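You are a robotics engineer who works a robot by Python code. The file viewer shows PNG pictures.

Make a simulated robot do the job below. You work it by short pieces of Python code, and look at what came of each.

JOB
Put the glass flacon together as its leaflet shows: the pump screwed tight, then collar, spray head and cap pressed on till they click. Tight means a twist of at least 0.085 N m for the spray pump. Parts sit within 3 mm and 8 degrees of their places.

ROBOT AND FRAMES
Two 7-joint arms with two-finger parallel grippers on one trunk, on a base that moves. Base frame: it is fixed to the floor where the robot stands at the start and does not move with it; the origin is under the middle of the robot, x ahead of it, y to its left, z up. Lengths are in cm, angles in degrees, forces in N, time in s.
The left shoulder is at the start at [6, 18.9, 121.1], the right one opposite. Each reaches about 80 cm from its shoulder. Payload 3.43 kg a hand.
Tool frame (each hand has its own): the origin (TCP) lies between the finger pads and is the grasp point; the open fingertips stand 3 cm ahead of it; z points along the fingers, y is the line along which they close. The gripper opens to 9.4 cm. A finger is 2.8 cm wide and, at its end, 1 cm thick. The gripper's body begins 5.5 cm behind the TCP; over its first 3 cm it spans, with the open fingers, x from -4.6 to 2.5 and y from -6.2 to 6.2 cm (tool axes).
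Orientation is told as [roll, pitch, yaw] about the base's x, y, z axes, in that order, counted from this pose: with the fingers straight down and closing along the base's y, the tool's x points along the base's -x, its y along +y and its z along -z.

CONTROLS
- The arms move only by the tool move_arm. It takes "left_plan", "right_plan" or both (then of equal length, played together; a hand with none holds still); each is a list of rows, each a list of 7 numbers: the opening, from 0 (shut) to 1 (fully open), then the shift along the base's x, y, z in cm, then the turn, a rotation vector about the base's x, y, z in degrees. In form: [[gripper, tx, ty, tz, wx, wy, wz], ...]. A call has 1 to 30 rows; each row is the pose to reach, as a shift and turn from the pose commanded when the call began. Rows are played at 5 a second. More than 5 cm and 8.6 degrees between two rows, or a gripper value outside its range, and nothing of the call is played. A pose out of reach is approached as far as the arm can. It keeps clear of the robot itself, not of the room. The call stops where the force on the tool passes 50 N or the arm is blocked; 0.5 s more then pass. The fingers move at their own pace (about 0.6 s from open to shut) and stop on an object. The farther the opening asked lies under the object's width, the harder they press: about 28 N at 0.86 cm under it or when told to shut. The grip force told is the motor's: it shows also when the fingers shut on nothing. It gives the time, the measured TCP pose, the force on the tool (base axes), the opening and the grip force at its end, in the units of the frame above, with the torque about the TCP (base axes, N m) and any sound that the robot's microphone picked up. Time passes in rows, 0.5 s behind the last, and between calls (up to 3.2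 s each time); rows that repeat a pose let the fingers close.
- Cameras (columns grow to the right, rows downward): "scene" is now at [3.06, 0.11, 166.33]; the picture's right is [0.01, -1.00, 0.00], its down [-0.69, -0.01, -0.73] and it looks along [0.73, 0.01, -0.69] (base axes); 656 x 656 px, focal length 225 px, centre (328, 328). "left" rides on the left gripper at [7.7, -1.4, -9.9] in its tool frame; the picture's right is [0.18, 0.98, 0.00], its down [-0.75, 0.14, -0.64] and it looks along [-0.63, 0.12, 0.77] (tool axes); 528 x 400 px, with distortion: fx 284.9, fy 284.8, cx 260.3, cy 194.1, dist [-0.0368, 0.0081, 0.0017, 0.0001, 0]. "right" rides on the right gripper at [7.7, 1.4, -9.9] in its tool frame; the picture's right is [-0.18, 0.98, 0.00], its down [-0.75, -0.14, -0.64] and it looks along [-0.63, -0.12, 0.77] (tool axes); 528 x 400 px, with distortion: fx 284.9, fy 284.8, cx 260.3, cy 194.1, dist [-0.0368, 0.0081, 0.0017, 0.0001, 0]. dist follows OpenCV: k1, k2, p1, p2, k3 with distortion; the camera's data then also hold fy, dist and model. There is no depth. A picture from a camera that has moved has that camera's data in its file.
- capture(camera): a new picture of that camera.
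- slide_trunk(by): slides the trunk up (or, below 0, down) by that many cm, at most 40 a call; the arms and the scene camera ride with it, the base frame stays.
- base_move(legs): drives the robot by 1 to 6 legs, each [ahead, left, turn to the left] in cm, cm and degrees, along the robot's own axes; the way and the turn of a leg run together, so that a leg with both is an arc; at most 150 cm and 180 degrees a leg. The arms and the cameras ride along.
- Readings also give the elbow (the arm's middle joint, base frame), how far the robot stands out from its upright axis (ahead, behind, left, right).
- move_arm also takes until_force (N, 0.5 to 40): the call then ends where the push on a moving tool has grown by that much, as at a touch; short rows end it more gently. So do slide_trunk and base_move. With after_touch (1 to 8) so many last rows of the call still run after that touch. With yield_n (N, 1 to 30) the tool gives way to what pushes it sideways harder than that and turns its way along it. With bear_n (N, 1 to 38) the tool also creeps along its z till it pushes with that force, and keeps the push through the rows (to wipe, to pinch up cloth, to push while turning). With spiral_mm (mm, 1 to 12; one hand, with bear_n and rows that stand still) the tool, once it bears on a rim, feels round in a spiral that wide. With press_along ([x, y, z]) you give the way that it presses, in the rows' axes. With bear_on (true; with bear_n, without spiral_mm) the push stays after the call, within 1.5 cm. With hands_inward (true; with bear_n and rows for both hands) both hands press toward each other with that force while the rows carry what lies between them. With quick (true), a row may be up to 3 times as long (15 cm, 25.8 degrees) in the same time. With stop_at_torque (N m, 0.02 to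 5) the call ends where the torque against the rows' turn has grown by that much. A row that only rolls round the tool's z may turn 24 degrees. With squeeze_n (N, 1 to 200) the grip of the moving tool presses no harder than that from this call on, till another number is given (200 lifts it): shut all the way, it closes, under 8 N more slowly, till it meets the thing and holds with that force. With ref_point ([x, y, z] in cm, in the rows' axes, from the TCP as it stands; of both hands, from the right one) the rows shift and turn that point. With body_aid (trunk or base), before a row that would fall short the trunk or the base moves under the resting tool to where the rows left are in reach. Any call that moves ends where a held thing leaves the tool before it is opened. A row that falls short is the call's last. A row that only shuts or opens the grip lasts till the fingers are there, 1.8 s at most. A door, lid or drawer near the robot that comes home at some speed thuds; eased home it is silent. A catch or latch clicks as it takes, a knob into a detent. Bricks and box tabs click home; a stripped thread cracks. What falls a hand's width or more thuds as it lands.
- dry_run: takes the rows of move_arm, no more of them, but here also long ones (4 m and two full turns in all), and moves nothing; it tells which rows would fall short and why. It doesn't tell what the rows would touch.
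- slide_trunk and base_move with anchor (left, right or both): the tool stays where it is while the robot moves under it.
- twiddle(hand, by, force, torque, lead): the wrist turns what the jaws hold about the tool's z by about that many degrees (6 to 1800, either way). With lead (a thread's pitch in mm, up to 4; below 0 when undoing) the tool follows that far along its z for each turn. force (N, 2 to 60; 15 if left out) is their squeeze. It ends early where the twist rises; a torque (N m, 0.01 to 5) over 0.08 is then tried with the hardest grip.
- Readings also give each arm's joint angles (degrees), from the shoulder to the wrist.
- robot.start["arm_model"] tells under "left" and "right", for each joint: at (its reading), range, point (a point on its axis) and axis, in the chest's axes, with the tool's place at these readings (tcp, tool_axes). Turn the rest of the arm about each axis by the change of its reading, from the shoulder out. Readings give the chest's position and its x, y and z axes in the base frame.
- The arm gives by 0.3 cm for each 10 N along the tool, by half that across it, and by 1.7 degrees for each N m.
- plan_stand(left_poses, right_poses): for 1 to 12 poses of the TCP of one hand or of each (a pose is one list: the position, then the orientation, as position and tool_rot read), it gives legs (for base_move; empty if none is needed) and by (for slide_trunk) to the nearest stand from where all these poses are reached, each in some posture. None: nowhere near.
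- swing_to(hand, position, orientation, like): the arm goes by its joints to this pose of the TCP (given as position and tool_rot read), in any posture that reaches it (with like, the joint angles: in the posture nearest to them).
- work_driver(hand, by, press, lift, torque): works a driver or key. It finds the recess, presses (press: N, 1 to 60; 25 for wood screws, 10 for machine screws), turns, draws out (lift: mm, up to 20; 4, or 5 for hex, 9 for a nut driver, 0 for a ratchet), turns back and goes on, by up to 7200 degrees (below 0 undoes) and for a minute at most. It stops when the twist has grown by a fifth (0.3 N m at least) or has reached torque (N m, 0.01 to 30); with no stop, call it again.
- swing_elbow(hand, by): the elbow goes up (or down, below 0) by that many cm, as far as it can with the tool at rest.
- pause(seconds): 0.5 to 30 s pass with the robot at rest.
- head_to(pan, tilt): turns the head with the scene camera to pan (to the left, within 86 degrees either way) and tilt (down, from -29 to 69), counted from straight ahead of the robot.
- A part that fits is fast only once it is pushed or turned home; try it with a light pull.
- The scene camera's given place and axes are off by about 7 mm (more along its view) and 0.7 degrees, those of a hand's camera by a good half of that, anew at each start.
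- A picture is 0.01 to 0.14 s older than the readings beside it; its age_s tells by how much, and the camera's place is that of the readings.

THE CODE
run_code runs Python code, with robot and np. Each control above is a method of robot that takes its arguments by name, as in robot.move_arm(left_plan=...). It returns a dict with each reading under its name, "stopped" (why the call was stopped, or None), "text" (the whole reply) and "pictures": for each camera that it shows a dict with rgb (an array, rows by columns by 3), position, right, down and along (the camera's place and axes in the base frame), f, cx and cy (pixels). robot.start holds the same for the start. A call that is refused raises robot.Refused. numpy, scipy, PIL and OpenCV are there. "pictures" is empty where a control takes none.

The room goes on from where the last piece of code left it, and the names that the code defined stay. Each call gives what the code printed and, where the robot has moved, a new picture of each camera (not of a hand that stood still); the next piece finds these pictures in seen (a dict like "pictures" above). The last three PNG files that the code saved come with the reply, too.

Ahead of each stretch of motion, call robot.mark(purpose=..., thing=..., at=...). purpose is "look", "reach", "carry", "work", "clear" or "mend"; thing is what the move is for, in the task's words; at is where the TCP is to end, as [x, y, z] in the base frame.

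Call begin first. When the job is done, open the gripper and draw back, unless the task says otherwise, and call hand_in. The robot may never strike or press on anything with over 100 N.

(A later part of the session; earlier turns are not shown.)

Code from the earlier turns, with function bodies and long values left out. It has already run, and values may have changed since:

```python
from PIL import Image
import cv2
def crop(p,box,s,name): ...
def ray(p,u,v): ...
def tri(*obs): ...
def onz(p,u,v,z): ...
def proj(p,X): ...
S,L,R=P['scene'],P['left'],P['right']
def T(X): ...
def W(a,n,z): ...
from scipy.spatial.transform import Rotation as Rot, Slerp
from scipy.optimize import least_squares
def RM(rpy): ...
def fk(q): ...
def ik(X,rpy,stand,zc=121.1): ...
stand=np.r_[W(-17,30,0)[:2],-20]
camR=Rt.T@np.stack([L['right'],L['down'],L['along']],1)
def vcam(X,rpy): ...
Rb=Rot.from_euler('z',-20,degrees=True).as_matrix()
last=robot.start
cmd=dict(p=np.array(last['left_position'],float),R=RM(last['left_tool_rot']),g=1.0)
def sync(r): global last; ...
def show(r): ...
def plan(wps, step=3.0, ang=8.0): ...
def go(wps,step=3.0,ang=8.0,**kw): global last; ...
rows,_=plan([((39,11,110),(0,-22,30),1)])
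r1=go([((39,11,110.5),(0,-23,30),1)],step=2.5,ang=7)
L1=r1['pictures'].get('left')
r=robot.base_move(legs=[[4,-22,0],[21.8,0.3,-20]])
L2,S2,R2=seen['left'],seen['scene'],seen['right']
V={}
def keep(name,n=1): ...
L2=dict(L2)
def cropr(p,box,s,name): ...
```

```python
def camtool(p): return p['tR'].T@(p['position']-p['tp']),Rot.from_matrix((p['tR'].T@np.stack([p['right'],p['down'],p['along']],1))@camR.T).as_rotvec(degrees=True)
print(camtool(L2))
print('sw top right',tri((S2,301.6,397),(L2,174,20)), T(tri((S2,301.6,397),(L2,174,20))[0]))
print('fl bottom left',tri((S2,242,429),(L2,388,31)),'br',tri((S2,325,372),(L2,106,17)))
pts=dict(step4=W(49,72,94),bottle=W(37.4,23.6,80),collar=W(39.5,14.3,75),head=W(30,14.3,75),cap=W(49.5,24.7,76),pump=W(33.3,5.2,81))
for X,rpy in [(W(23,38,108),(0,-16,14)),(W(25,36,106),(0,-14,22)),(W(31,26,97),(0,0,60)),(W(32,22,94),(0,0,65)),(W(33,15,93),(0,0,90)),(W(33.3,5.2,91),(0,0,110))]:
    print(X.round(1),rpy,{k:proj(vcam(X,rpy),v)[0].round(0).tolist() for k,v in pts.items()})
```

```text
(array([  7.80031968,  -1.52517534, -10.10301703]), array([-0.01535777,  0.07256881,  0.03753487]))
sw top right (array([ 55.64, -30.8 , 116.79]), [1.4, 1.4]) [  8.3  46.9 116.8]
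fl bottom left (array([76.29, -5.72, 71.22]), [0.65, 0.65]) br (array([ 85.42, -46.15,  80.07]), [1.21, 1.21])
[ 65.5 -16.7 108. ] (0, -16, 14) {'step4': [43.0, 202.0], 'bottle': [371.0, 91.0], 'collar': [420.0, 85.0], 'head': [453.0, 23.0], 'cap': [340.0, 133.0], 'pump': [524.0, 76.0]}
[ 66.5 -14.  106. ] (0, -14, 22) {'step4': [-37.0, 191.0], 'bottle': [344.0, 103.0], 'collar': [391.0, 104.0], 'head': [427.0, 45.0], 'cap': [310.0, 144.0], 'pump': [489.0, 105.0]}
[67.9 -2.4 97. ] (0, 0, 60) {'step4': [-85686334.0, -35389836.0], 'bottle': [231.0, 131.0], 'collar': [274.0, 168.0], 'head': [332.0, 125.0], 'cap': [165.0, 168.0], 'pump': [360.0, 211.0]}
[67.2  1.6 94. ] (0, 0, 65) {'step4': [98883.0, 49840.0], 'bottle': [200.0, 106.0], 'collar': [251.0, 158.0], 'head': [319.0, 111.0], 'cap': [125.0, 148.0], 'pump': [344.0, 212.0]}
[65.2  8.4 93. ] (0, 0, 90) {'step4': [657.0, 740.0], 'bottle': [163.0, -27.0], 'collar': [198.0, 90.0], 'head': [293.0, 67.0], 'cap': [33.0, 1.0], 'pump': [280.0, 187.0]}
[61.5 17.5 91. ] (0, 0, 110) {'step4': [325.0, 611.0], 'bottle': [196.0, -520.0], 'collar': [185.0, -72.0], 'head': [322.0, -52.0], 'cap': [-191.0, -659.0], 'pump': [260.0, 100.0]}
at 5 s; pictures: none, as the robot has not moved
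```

```python
print([T(onz(L2,174,20,z)) for z in (98,100,102,104)],[T(onz(L2,527,21,z)) for z in (98,100,102,104)])
print([T(onz(S2,301.6,397,z)) for z in (98,100,102,104)])
robot.mark(purpose='reach',thing='spray pump',at=[61.5,17.5,83])
r=go([(W(25,37,107.5),(0,-16,14),0.85)],step=3)
p=keep('A',3);print(camtool(p))
cropr(p,(0,60,200,260),5,'a.png');crop(p,(300,0,528,170),5,'b.png')
```

```text
[array([18.1, 55.7, 98. ]), array([ 16.9,  54.9, 100. ]), array([ 15.7,  54. , 102. ]), array([ 14.5,  53.1, 104. ])] [array([18.5, 32.9, 98. ]), array([ 17.3,  34.5, 100. ]), array([ 16.,  36., 102.]), array([ 14.8,  37.6, 104. ])]
[array([19. , 51.9, 98. ]), array([ 18. ,  51.3, 100. ]), array([ 17. ,  50.7, 102. ]), array([ 16. ,  50.1, 104. ])]
{'stopped': None, 'time': 7.0, 'left_position': [67.09, -15.2, 107.63], 'left_tool_rot': [0.2, -15.9, 13.9], 'left_contact_force': [-0.6, -0.3, -0.6], 'left_torque': [0.01, -0.03, -0.04], 'left_gripper_width': 7.98, 'left_grip_force': 0.0, 'left_joint angles': [4.7, -1.2, 26.2, 127.8, -30.9, 15.3, 58.4]}
  > left joints allow a turn about the tool's z of: [240.0, -120.0]
(array([ 7.66190403, -1.42516758, -9.923554  ]), array([ 0.0652887 ,  0.06620259, -0.06280581]))
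at 7 s; pictures: scene, right, left, a.png, b.png
```

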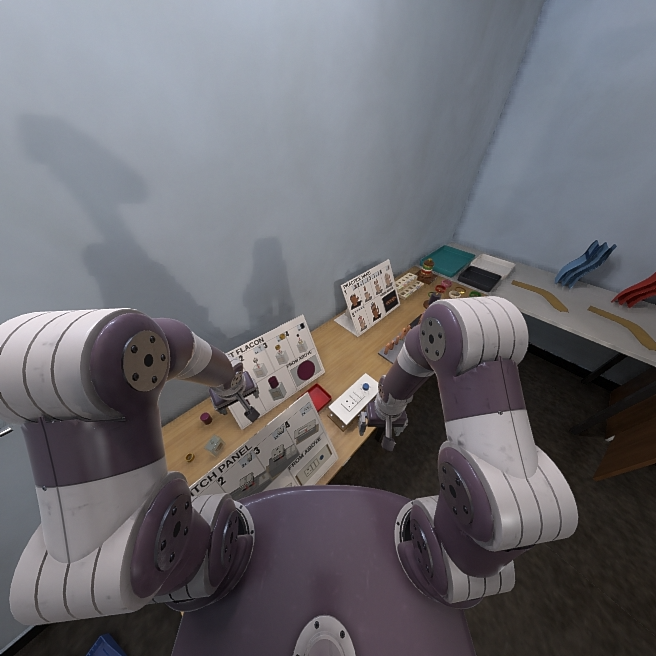

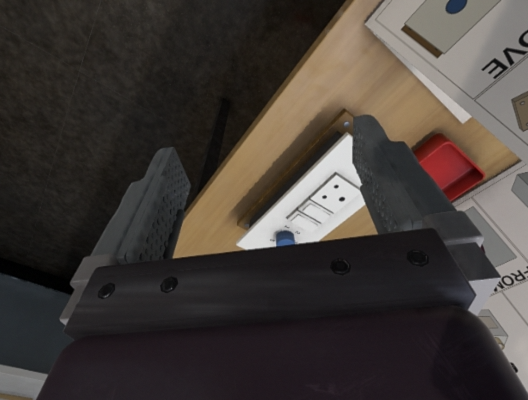

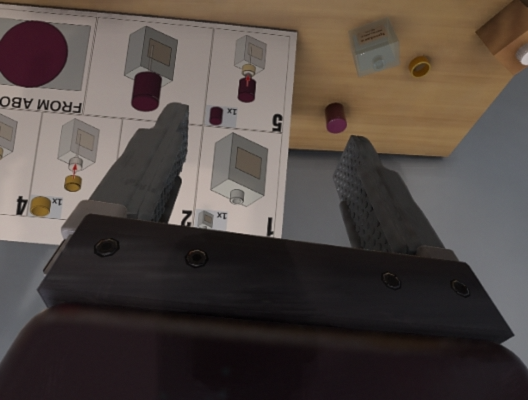

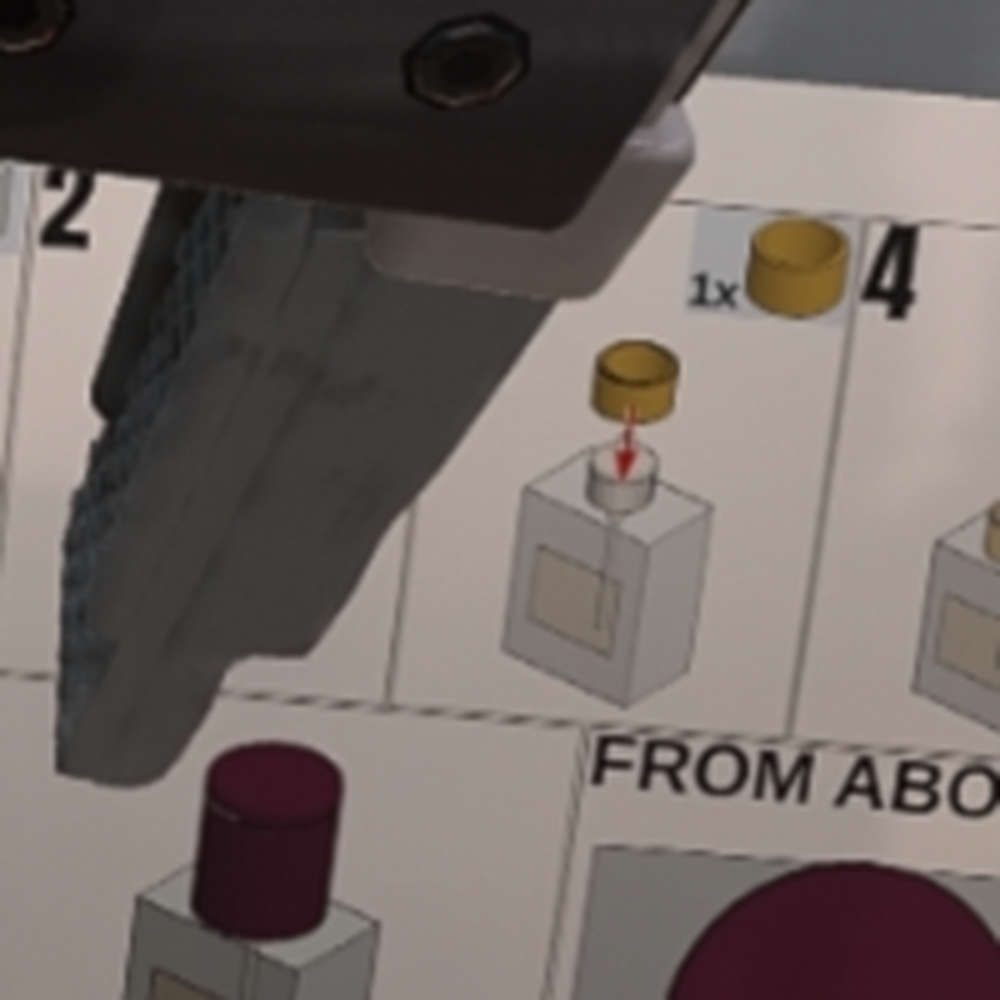

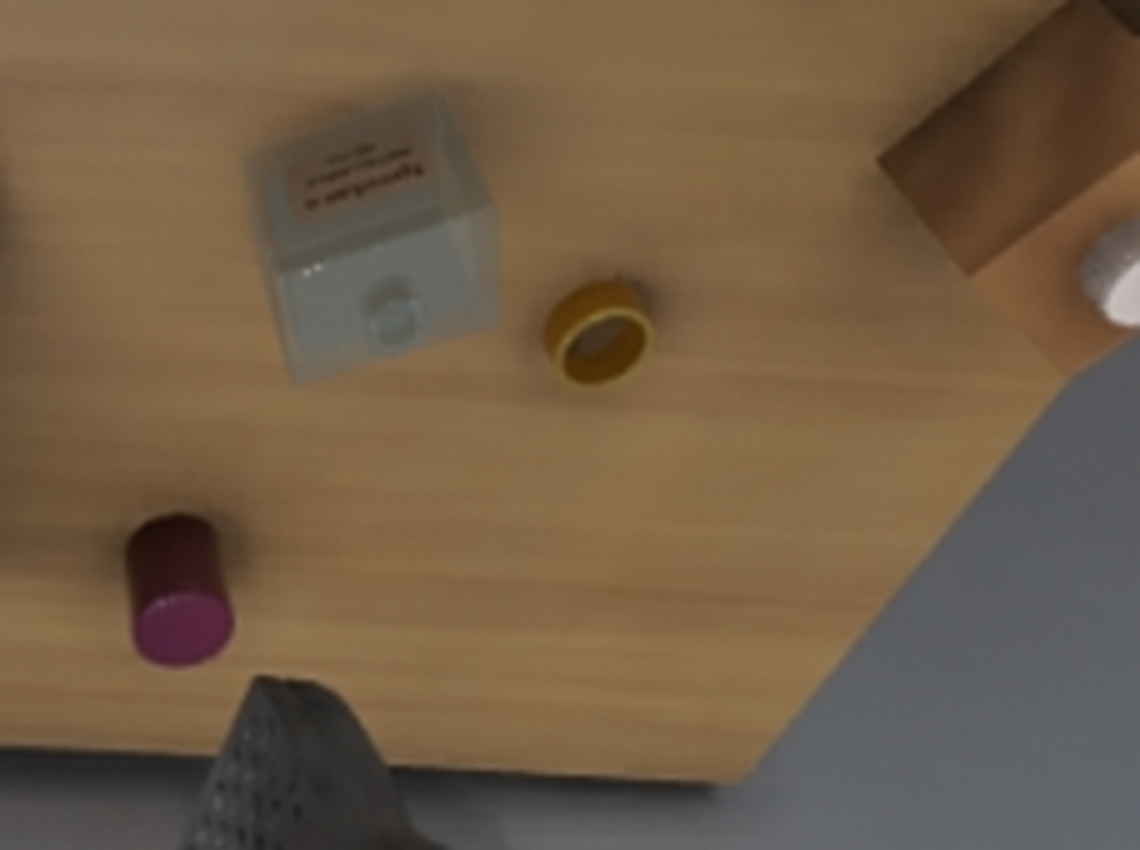

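```python
r=go([(W(32,25,96),(0,0,58),0.8)],step=3)
p=keep('B',3);print(camtool(p));crop(p,(100,40,420,260),4,'a.png')
r=go([(W(33,17,91.5),(0,0,80),0.7)],step=3)
p=keep('C',3);print(camtool(p));crop(p,(80,0,400,240),4,'b.png')
```

```text
{'stopped': None, 'time': 9.1, 'left_position': [68.45, -1.21, 96.14], 'left_tool_rot': [0.1, 0.1, 58.0], 'left_contact_force': [0.5, 0.0, -1.0], 'left_torque': [-0.03, 0.02, -0.02], 'left_gripper_width': 7.35, 'left_grip_force': 0.1, 'left_joint angles': [35.9, 28.4, 23.6, 114.0, 0.3, 14.1, 41.8]}
  > left joints allow a turn about the tool's z of: [210.0, -130.0]
(array([ 7.73533623, -1.44472723, -9.93905109]), array([0.10725537, 0.22388619, 0.15169826]))
{'stopped': None, 'time': 10.5, 'left_position': [66.23, 6.51, 91.59], 'left_tool_rot': [0.2, 0.0, 80.1], 'left_contact_force': [0.0, 0.4, 0.1], 'left_torque': [-0.01, 0.01, 0.01], 'left_gripper_width': 6.62, 'left_grip_force': 0.1, 'left_joint angles': [49.7, 36.5, 25.7, 108.1, -0.4, 9.8, 50.8]}
  > left joints allow a turn about the tool's z of: [220.0, -120.0]
(array([ 7.71888923, -1.45502567, -9.81513878]), array([-0.01732017,  0.09810076,  0.11806371]))
at 10 s; pictures: scene, left, a.png, b.png
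```

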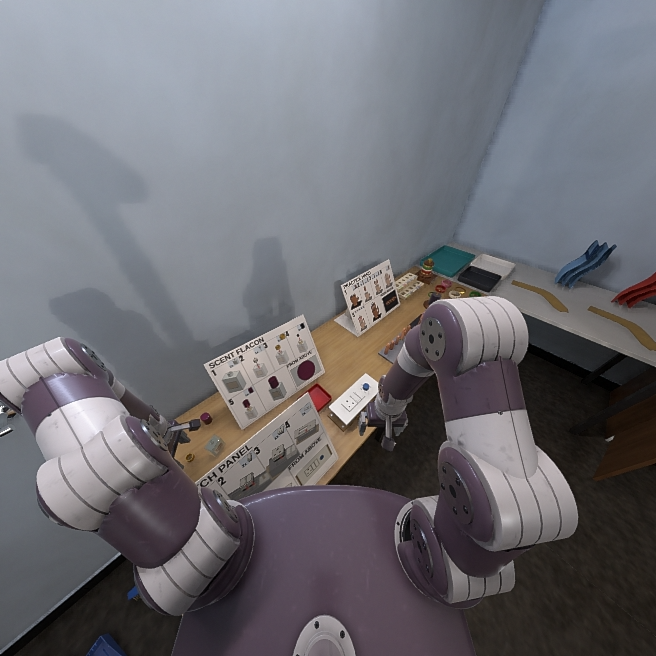

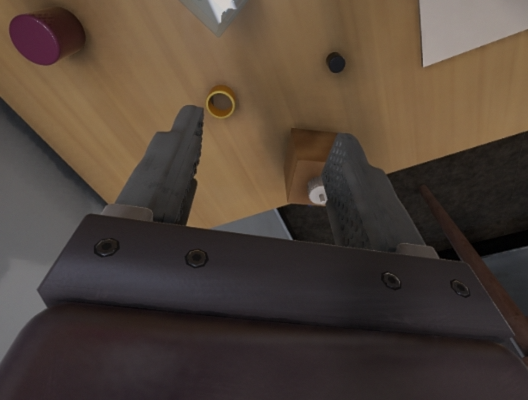

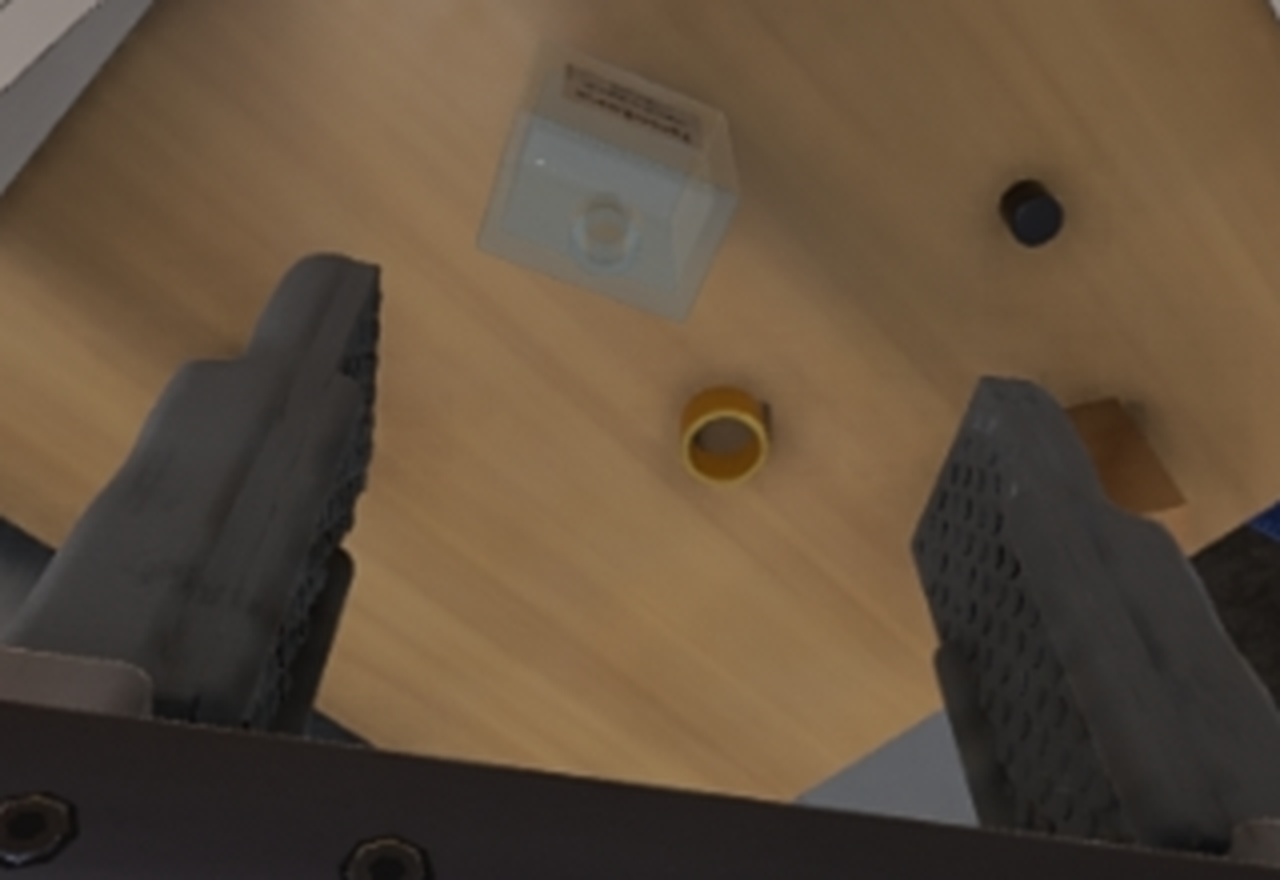

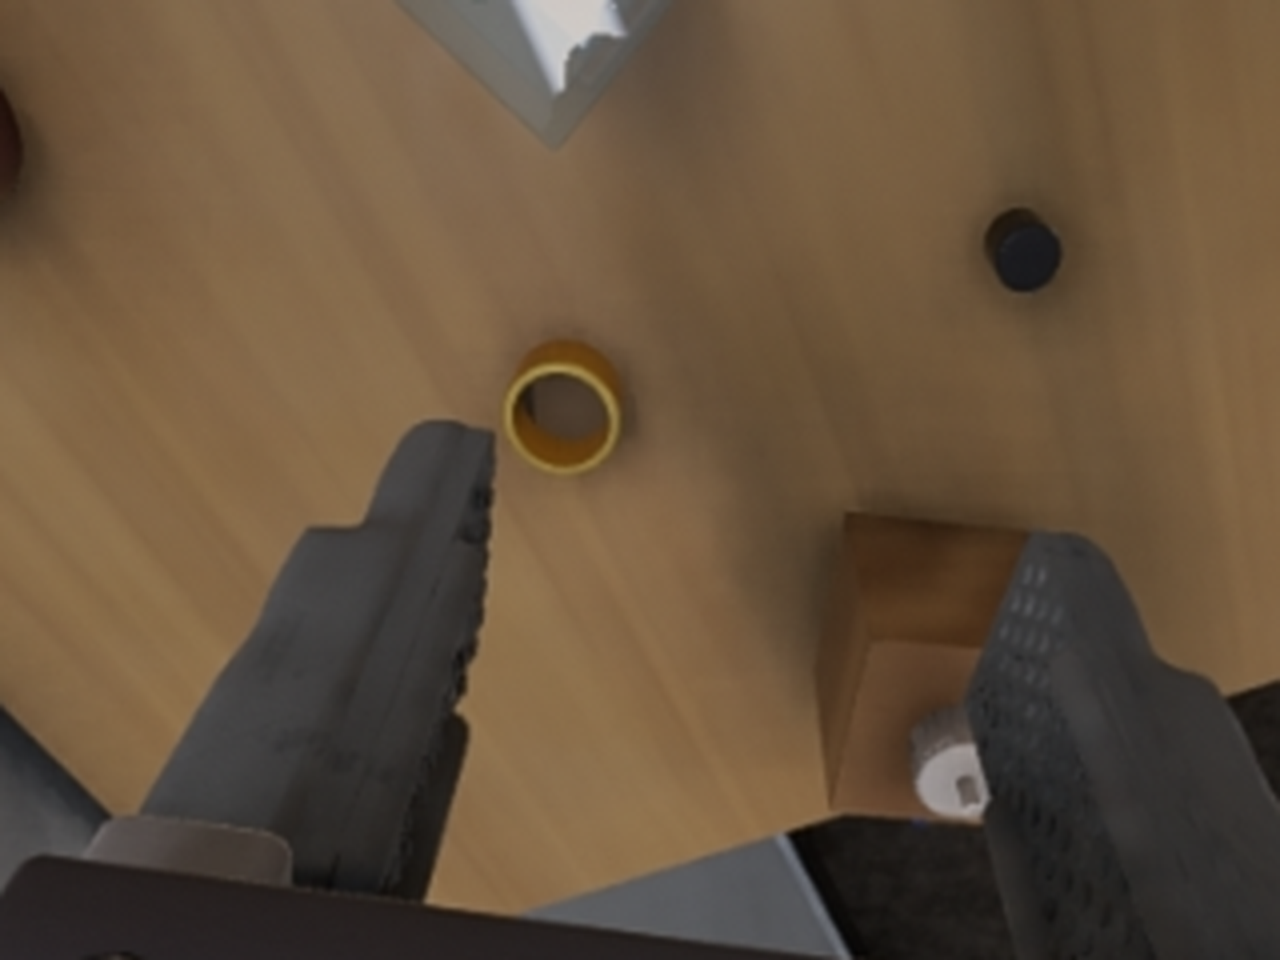

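```python
def px(box0,s,x,y): return (box0[0]+x/s-0.5,box0[1]+y/s-0.5)
f2=lambda x,y:px((388,10),8,x,y);fA=lambda x,y:px((300,0),5,x,y);fB=lambda x,y:px((100,40),4,x,y);fC=lambda x,y:px((80,0),4,x,y)
OB=dict(collar=dict(v2=f2(905,405),A=fA(603,345),B=fB(725,447),C=fC(562,418)),
 cap=dict(v2=f2(194,821),A=fA(183,629),C=(33.5,39.5)),
 head=dict(B=fB(1036,219),C=fC(1028,258)),
 neck=dict(v2=f2(644,438),A=fA(394,324),B=fB(603,238)),
 b1=dict(v2=f2(465,513),A=fA(292,381),B=fB(477,247)),
 b2=dict(v2=f2(806,418),A=fA(499,326),B=fB(685,322),C=fC(555,152)),
 b3=dict(v2=f2(820,265),A=fA(497,205),B=fB(741,195)),
 blk0=dict(A=fA(878,160),C=fC(846,513)))
for k,o in OB.items():
    X,e=tri(*[(V[n],*uv) for n,uv in o.items()]);print(k,X,e,T(X))
print('pump',tri((V['C'],*fC(958,783)),(L,206.3,213.8)), tri((V['C'],*fC(958,783)),(V['A'],526,57)))
print('block top',tri((V['C'],*fC(868,643)),(V['A'],*fA(971,276))),tri((V['C'],*fC(833,812)),(V['A'],*fA(1070,378))))
crop(V['C'],(0,0,120,90),8,'a.png');crop(V['B'],(210,40,300,130),10,'b.png');crop(V['A'],(448,0,528,90),10,'c.png')
```

```text
collar [69.59  8.46 77.7 ] [0.03, 0.2, 0.15, 0.06] [37.  16.7 77.7]
cap [81.52  2.84 80.29] [0.1, 0.14, 0.08] [45.6 26.7 80.3]
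head [60.01  5.2  76.96] [0.03, 0.03] [26.9 15.8 77. ]
neck [69.45 -0.57 83.57] [0.06, 0.18, 0.16] [33.2 24.9 83.6]
b1 [72.11 -1.11 82.68] [0.03, 0.13, 0.15] [35.4 26.5 82.7]
b2 [68.68  2.27 82.56] [0.17, 0.16, 0.21, 0.08] [33.6 22.  82.6]
b3 [6.664e+01 4.000e-02 8.246e+01] [0.06, 0.22, 0.17] [30.9 23.2 82.5]
blk0 [63.09 11.29 76.62] [0.16, 0.16] [32.2 11.5 76.6]
pump (array([61.02, 14.54, 82.55]), [0.0, 0.0]) (array([61.3 , 13.72, 83.45]), [0.05, 0.05])
block top (array([63.09, 11.59, 81.8 ]), [0.15, 0.15]) (array([63.55, 15.94, 82.16]), [0.15, 0.15])
at 10 s; pictures: a.png, b.png, c.png
```

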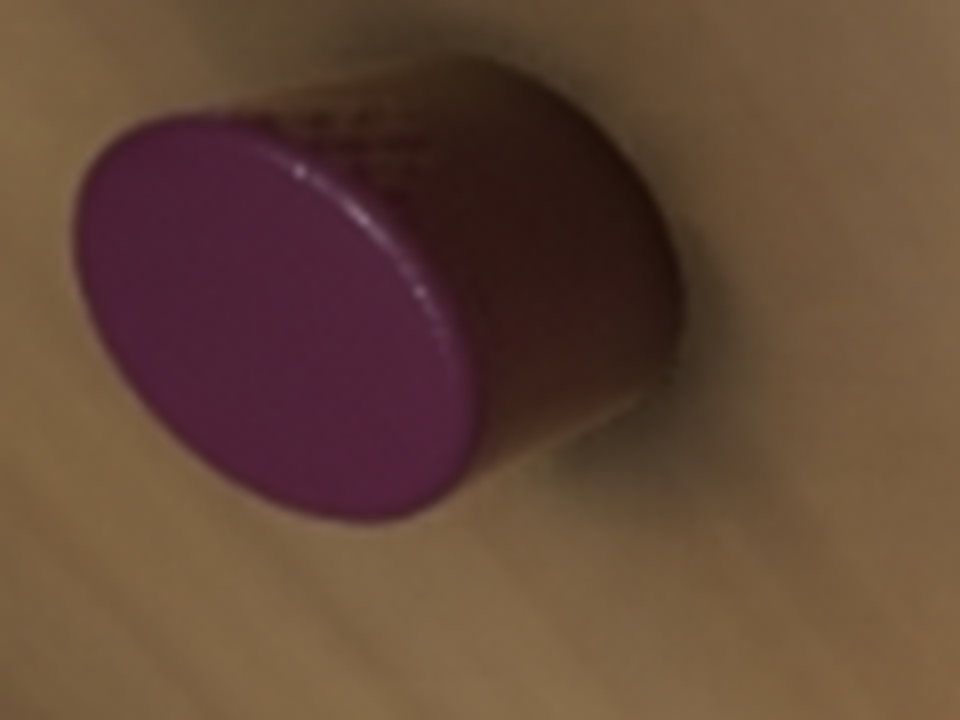

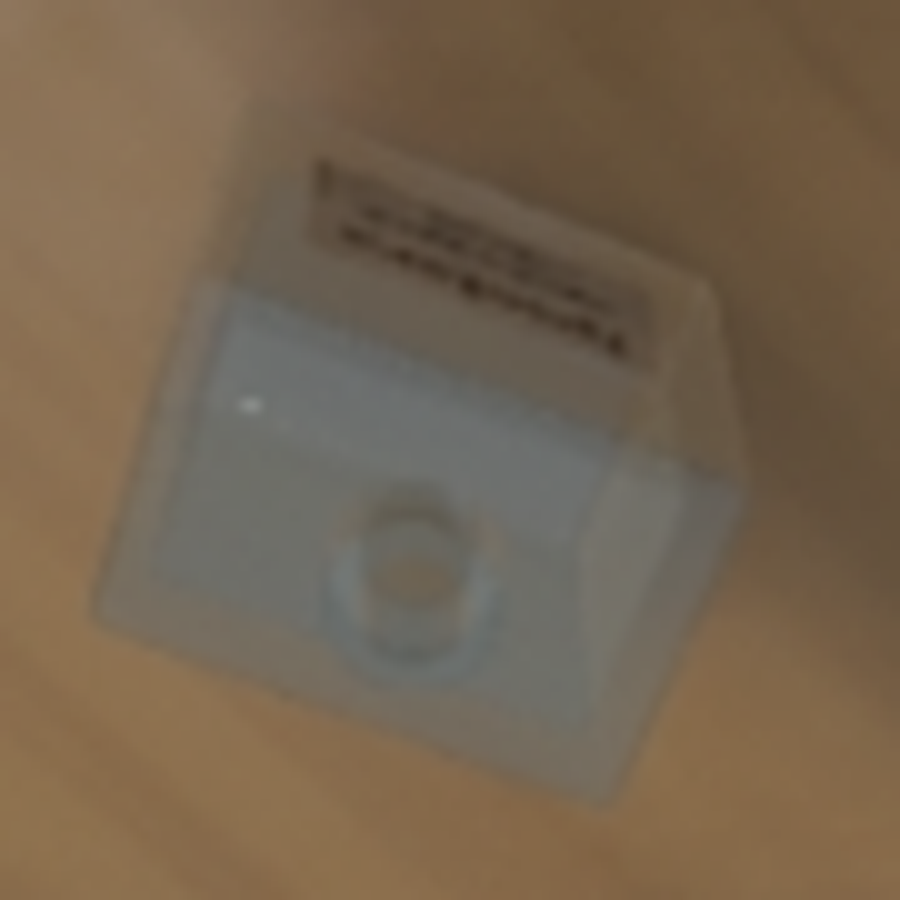

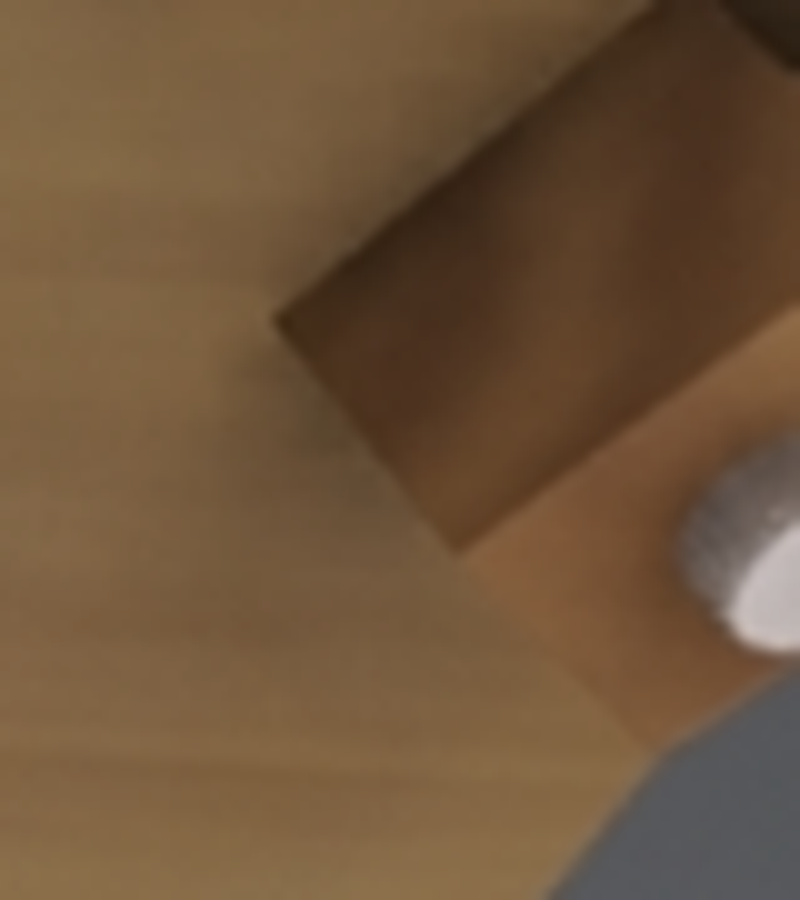

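```python
robot.mark(purpose='reach',thing='spray pump',at=[61.2,13.9,85.2])
r=go([((61.2,13.9,89.3),(0,0,130),0.5)],step=3)
p=keep('D',3);print(camtool(p));crop(p,(160,40,380,240),5,'a.png')
```

```text
{'stopped': None, 'time': 12.8, 'left_position': [61.35, 13.65, 89.21], 'left_tool_rot': [0.2, 0.2, 129.9], 'left_contact_force': [0.5, 1.1, 0.6], 'left_torque': [-0.01, 0.01, 0.02], 'left_gripper_width': 4.72, 'left_grip_force': 0.2, 'left_joint angles': [65.0, 40.2, 27.0, 104.7, 1.2, 8.3, 83.8]}
  > left joints allow a turn about the tool's z of: [250.0, -90.0]
(array([ 7.55766213, -1.41800999, -9.83868847]), array([0.00561579, 0.1037786 , 0.10036095]))
at 13 s; pictures: scene, left, a.png
```

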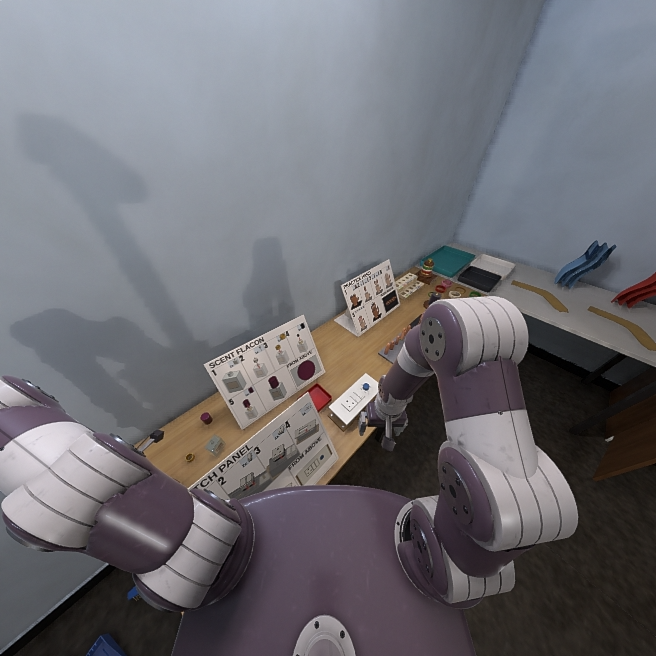

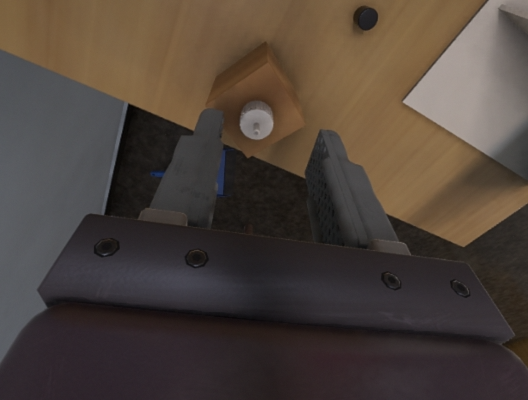

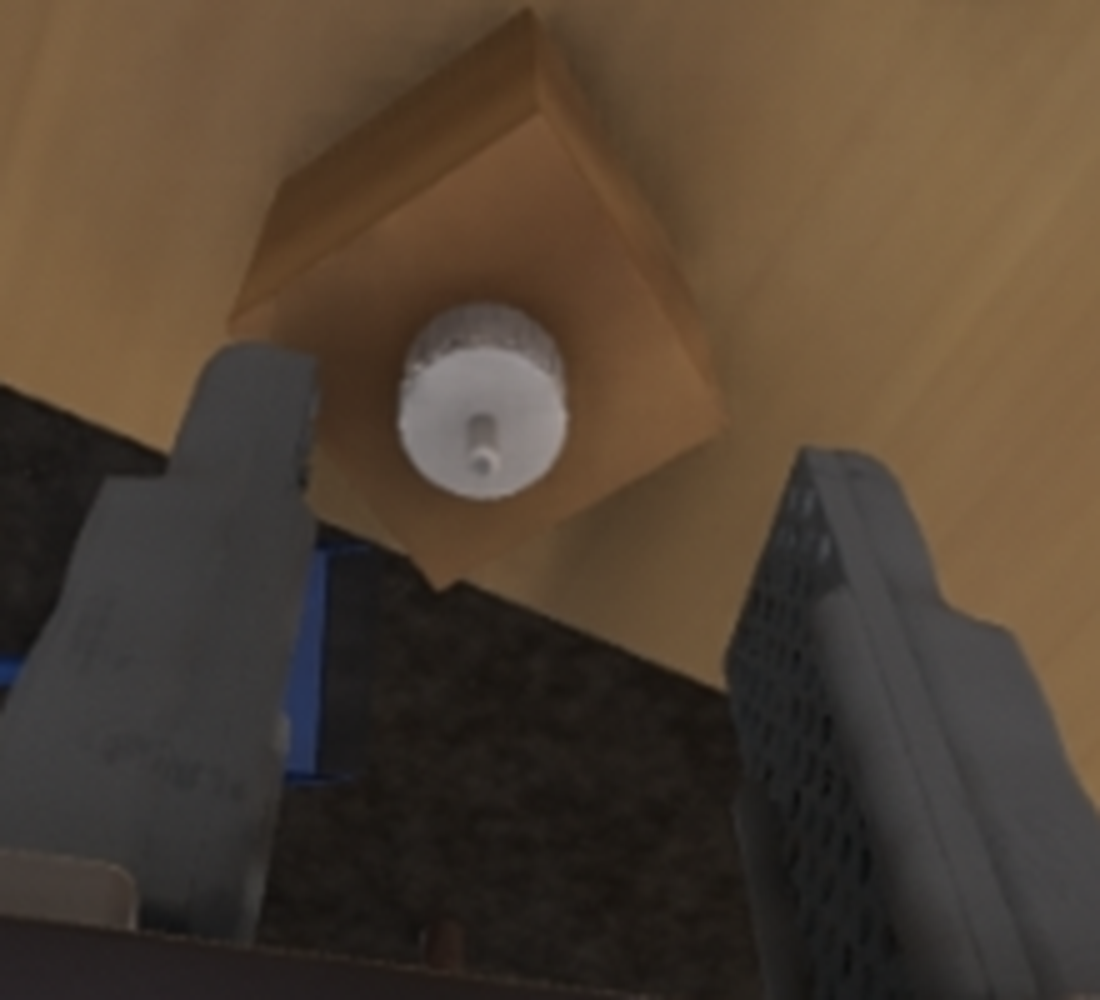

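```python
fD=lambda x,y:px((160,40),5,x,y)
camT=np.array([7.7,-1.44,-9.9])
def tooldict(dx=np.zeros(6)):
    c=Rot.from_rotvec(np.radians(dx[3:])).as_matrix()@camR;d=dict(L);d.update(position=camT+dx[:3],right=c[:,0],down=c[:,1],along=c[:,2]);return d
U,_,Vt=np.linalg.svd(np.mean([p['tR'].T@np.stack([p['right'],p['down'],p['along']],1) for p in V.values()]+[camR],0));camR=U@Vt;print(camR.round(4))
print(proj(tooldict(),[[1.4,2.36,3],[-1.4,2.36,3],[1.4,-2.36,3],[-1.4,-2.36,3]]).round(1),fD(805,450),fD(727,660),fD(318,360))
def tiles(items,name,h=12,s=12,cols=5,gain=True):
    ims=[]
    from PIL import ImageDraw
    for lab,p,(u,v) in items:
        M=np.array([[s,0,(h-u)*s],[0,s,(h-v)*s]],float)
        t=cv2.warpAffine(np.asarray(p['rgb'],np.float32),M,(2*h*s,2*h*s),flags=cv2.INTER_CUBIC,borderMode=cv2.BORDER_REPLICATE)
        if gain: lo,hi=np.percentile(t,[0.5,99.5]);t=(t-lo)/(hi-lo)*255
        im=Image.fromarray(np.clip(t,0,255).astype(np.uint8));d=ImageDraw.Draw(im);c=h*s
        d.ellipse([c-2,c-2,c+2,c+2],fill=(0,255,0));d.text((3,3),f'{lab} {u:.1f},{v:.1f}',fill=(0,255,0));ims.append(im)
    w=2*h*s;out=Image.new('RGB',(w*cols,w*((len(ims)+cols-1)//cols)))
    for i,im in enumerate(ims): out.paste(im,(w*(i%cols),w*(i//cols)))
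    out.save(name)
OB['cap']['C']=px((0,0),8,278,320)
OB['head']['D']=(367,18.5)
OB['blk0']['D']=fD(280,187)
OB['blk1']=dict(A=fA(971,276),C=fC(868,643),D=fD(228,328))
OB['blk2']=dict(A=fA(1070,378),C=fC(833,812),D=fD(440,591))
OB['pump']=dict(C=fC(958,783),D=fD(483,423))
OB['foot']=dict(C=(422.5,67.5),D=(402.5,100.5))
OB['tblB']=dict(A=fA(742,785))
OB['flbl']=dict(v2=(388.5,31),A=(297,31.5))
del OB['tblB']
it=[(k+n,V[n],uv) for k,o in OB.items() for n,uv in o.items()]
tiles(it[:20],'a.png',h=14,s=10);tiles(it[20:],'b.png',h=14,s=10)
tiles([('Dr1',V['D'],fD(805,450)),('Dr2',V['D'],fD(727,660)),('Dl1',V['D'],fD(318,360)),('2r1',V['v2'],(363.5,137.5)),('2r2',V['v2'],(344.5,179)),('2l1',V['v2'],(173.5,102)),('2l2',V['v2'],(173,150))],'c.png',h=14,s=10,cols=4)
```

```text
[[ 1.844e-01 -7.534e-01 -6.311e-01]
 [ 9.828e-01  1.417e-01  1.180e-01]
 [ 5.000e-04 -6.421e-01  7.666e-01]]
[[311.5 134.7]
 [296.8 178.4]
 [217.8 118.6]
 [213.1 165.6]] (320.5, 129.5) (304.9, 171.5) (223.1, 111.5)
at 13 s; pictures: a.png, b.png, c.png
```

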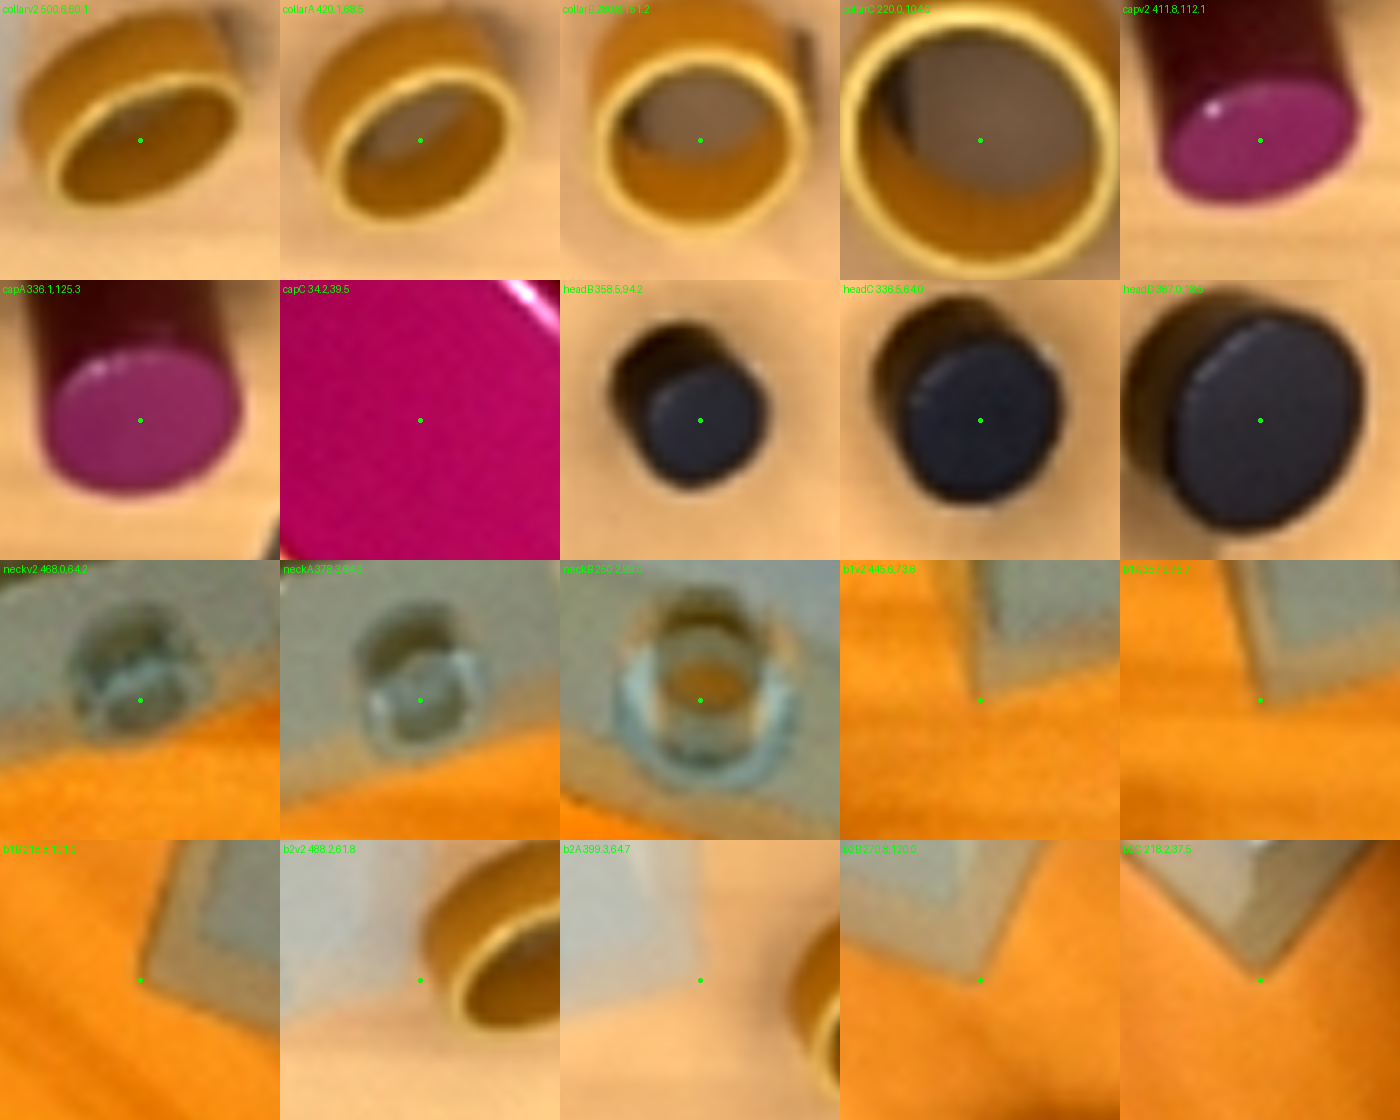

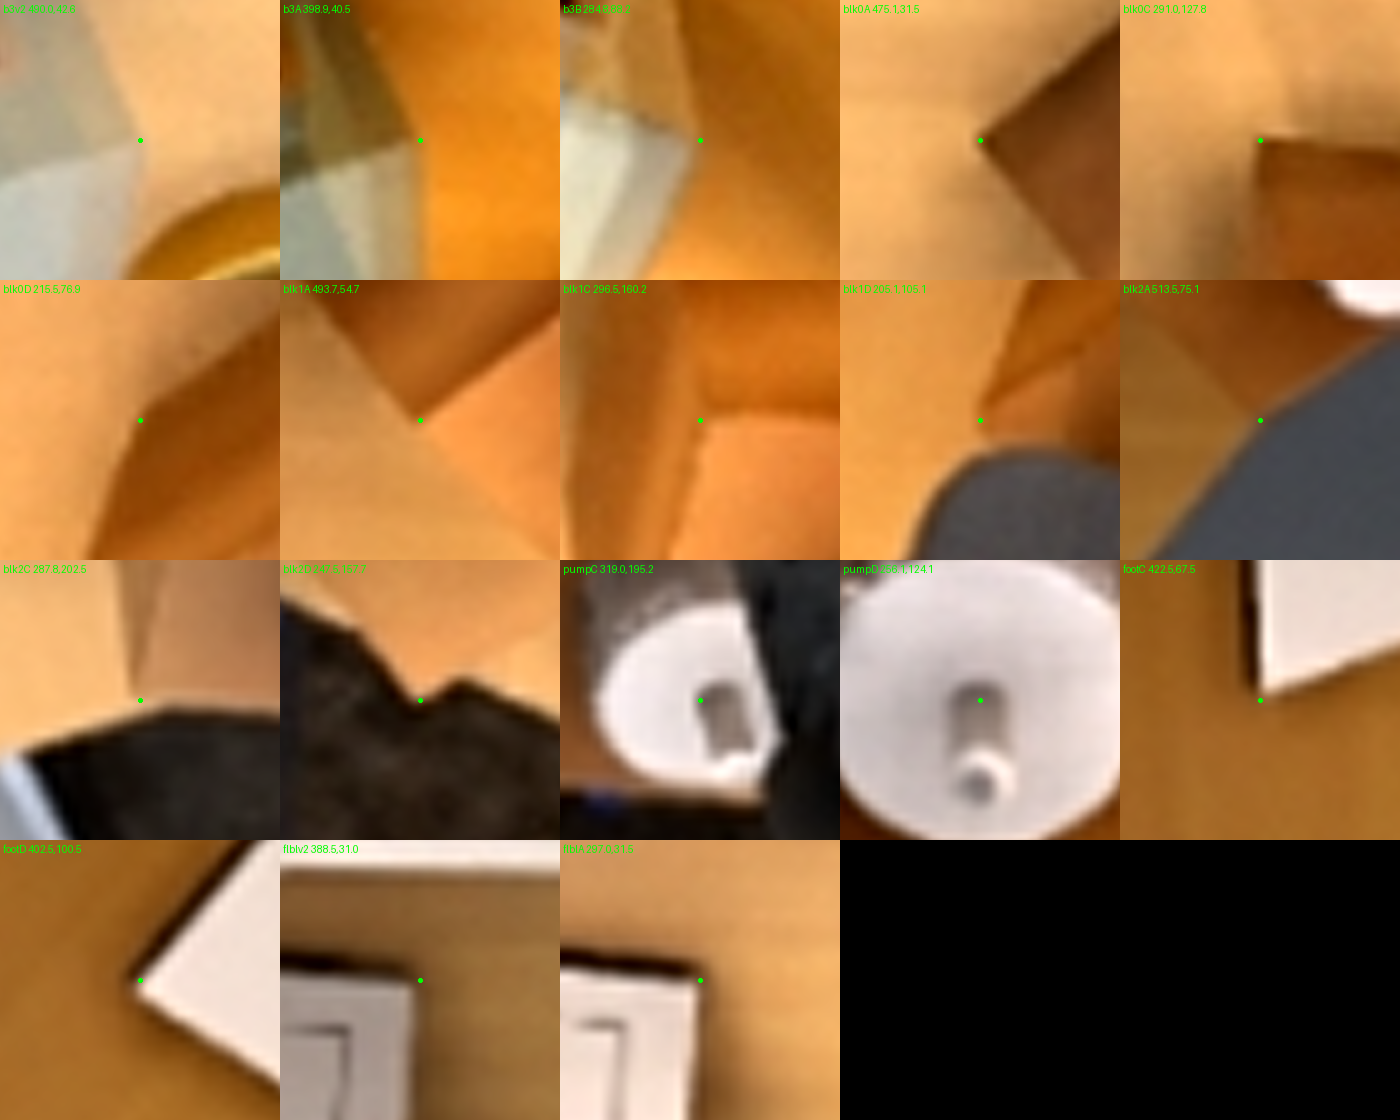

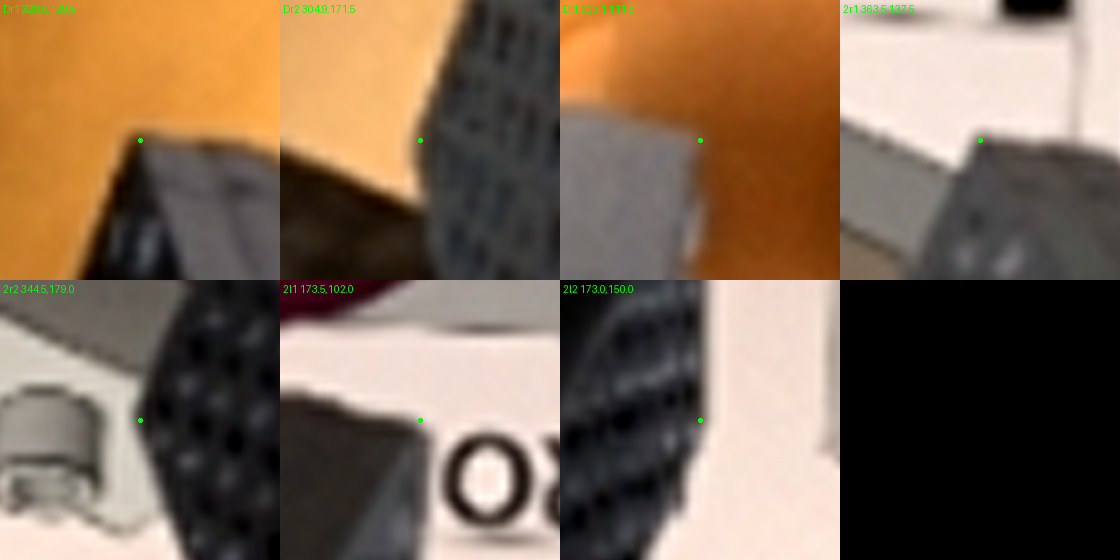

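```python
OB['collar']=dict(v2=(501,60),A=(420.3,68.8),B=(280.8,151.4),C=(220,104.2))
OB['cap'].update(v2=(411.8,112.3),A=(336.4,125.2))
OB['head']=dict(B=(359,94.7),C=(336.9,63.9),D=(367.9,18.6))
OB['neck'].update(A=(378.5,64.7),B=(250.8,99.5))
OB['b1']=dict(v2=(445.4,73.8),A=(358,76.3),B=(218.5,101.8))
OB['b2']=dict(v2=(488,62),A=(399.8,64.9),B=(270.9,120.4),C=(218.2,37.6))
OB['b3']=dict(v2=(490.6,43),A=(399.3,40.6),B=(284.5,88.2))
OB['blk1']=dict(C=(296.8,159.3),D=(204.7,104.8),A=(494,55))
OB['blk2']=dict(A=(513.5,75.3),C=(287.3,202),D=(247.5,157.9))
OB['pump']=dict(C=(320.4,194.9),D=(256.1,124.3))
OB['foot']=dict(C=(422.6,67.2),D=(402,101.5))
OB['flbl']=dict(v2=(387.8,31.3),A=(296.8,31.7))
FG=[(4.72,1,1,320.2,128.9),(4.72,-1,1,304.4,172.6),(4.72,1,-1,223.2,110.9),(9.4,1,1,363.2,137),(9.4,-1,1,344.2,178.8),(9.4,1,-1,174.3,103),(9.4,-1,-1,173.5,151)]
def toolpose(p):
    c=np.stack([p['right'],p['down'],p['along']],1);U,_,Vt=np.linalg.svd(c@camR.T);Rm=U@Vt
    return np.array(p['position'])-Rm@camT,Rm
def cview(p,dx,dv=np.zeros(6)):
    t,Rm=toolpose(p);t=t+dv[:3];Rm=Rot.from_rotvec(np.radians(dv[3:])).as_matrix()@Rm
    c=Rm@Rot.from_rotvec(np.radians(dx[3:])).as_matrix()@camR
    d=dict(p);d.update(position=t+Rm@(camT+dx[:3]),right=c[:,0],down=c[:,1],along=c[:,2]);return d
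def BA(fingers=True,sv=(0.04,0.08)):
    names=list(OB);vs=sorted({n for o in OB.values() for n in o})
    X0=np.array([tri(*[(V[n],*uv) for n,uv in OB[k].items()])[0] for k in names])
    def un(x): return x[:6],x[6:10],dict(zip(vs,x[10:10+6*len(vs)].reshape(-1,6))),dict(zip(names,x[10+6*len(vs):].reshape(-1,3)))
    def f(x):
        dx,fp,dv,X=un(x);res=[dx[:3]/0.35,dx[3:]/0.4,(fp-[1.35,3,0,0])/[0.1,0.08,0.08,0.03]]
        cv={n:cview(V[n],dx,dv[n]) for n in vs}
        for n in vs: res+=[dv[n][:3]/sv[0],dv[n][3:]/sv[1]]
        for k in names:
            for n,uv in OB[k].items(): res.append((proj(cv[n],X[k])[0]-uv)/(1.5 if (k,n)==('cap','C') else 0.5))
        if fingers:
            td=tooldict(dx)
            for g,sx,sy,u,v in FG: res.append((proj(td,[sx*fp[0]+fp[3],sy*(g/2+fp[2]),fp[1]])[0]-(u,v))/0.7)
        return np.concatenate(res)
    s=least_squares(f,np.r_[np.zeros(6),1.35,3,0,0,np.zeros(6*len(vs)),X0.ravel()])
    sd=np.sqrt(np.diag(np.linalg.inv(s.jac.T@s.jac)));dx,fp,dv,X=un(s.x)
    print('dx',dx.round(2),'sd',sd[:6].round(2),'fp',fp.round(2),'chi2',round(2*s.cost,1),'dof',len(s.fun)-len(s.x))
    print({k:v.round(2).tolist() for k,v in X.items()});return dx,dv,X
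BA(False);DX,DV,XX=BA(True)
for n,p in V.items(): print(n,toolpose(p)[0].round(2),p['tp'],DV[n].round(2))
```

```text
dx [-0.26  1.66 -2.86 -1.12 -2.37 -2.27] sd [0.1  0.12 0.26 0.15 0.16 0.26] fp [ 1.35  3.   -0.    0.  ] chi2 5288.9 dof 37
{'collar': [67.59, 9.84, 82.79], 'cap': [79.36, 5.09, 85.14], 'head': [59.75, 5.01, 85.49], 'neck': [67.87, 1.27, 87.98], 'b1': [70.5, 0.87, 87.22], 'b2': [66.89, 3.64, 87.5], 'b3': [65.19, 1.84, 86.72], 'blk0': [61.1, 15.1, 77.89], 'blk1': [61.07, 15.46, 83.0], 'blk2': [61.08, 12.13, 91.77], 'pump': [60.76, 11.5, 90.67], 'foot': [53.88, 5.09, 84.96], 'flbl': [72.29, -6.51, 80.84]}
dx [ 0.41 -1.09  0.14 -2.34 -3.39 -1.94] sd [0.08 0.04 0.11 0.12 0.15 0.16] fp [1.41 2.85 0.13 0.02] chi2 5812.0 dof 51
{'collar': [69.72, 10.16, 78.44], 'cap': [81.68, 4.55, 81.65], 'head': [60.94, 5.54, 79.87], 'neck': [69.76, 0.46, 84.3], 'b1': [72.45, -0.06, 83.7], 'b2': [69.01, 3.43, 83.19], 'b3': [66.98, 1.16, 82.88], 'blk0': [62.72, 16.74, 72.46], 'blk1': [62.71, 17.35, 77.68], 'blk2': [62.64, 13.94, 86.9], 'pump': [62.22, 13.18, 85.67], 'foot': [54.15, 5.67, 79.45], 'flbl': [74.27, -7.61, 77.09]}
v2 [ 65.23 -28.55 110.82] [ 65.39 -28.45 110.67] [-0.   -0.06 -0.09 -0.29  0.1   0.01]
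A [ 67.11 -15.17 107.67] [ 67.09 -15.2  107.63] [-0.12 -0.13  0.09 -0.12  0.7   0.62]
B [68.45 -1.27 96.16] [68.45 -1.21 96.14] [ 0.    0.28  0.04  0.25 -0.07 -0.1 ]
C [66.24  6.49 91.51] [66.23  6.51 91.59] [-0.06  0.33  0.34  0.92 -0.81  0.09]
D [61.24 13.75 89.15] [61.35 13.65 89.21] [ 0.18 -0.43 -0.38 -0.7   0.39 -0.53]
at 13 s; pictures: none, as the robot has not moved
```

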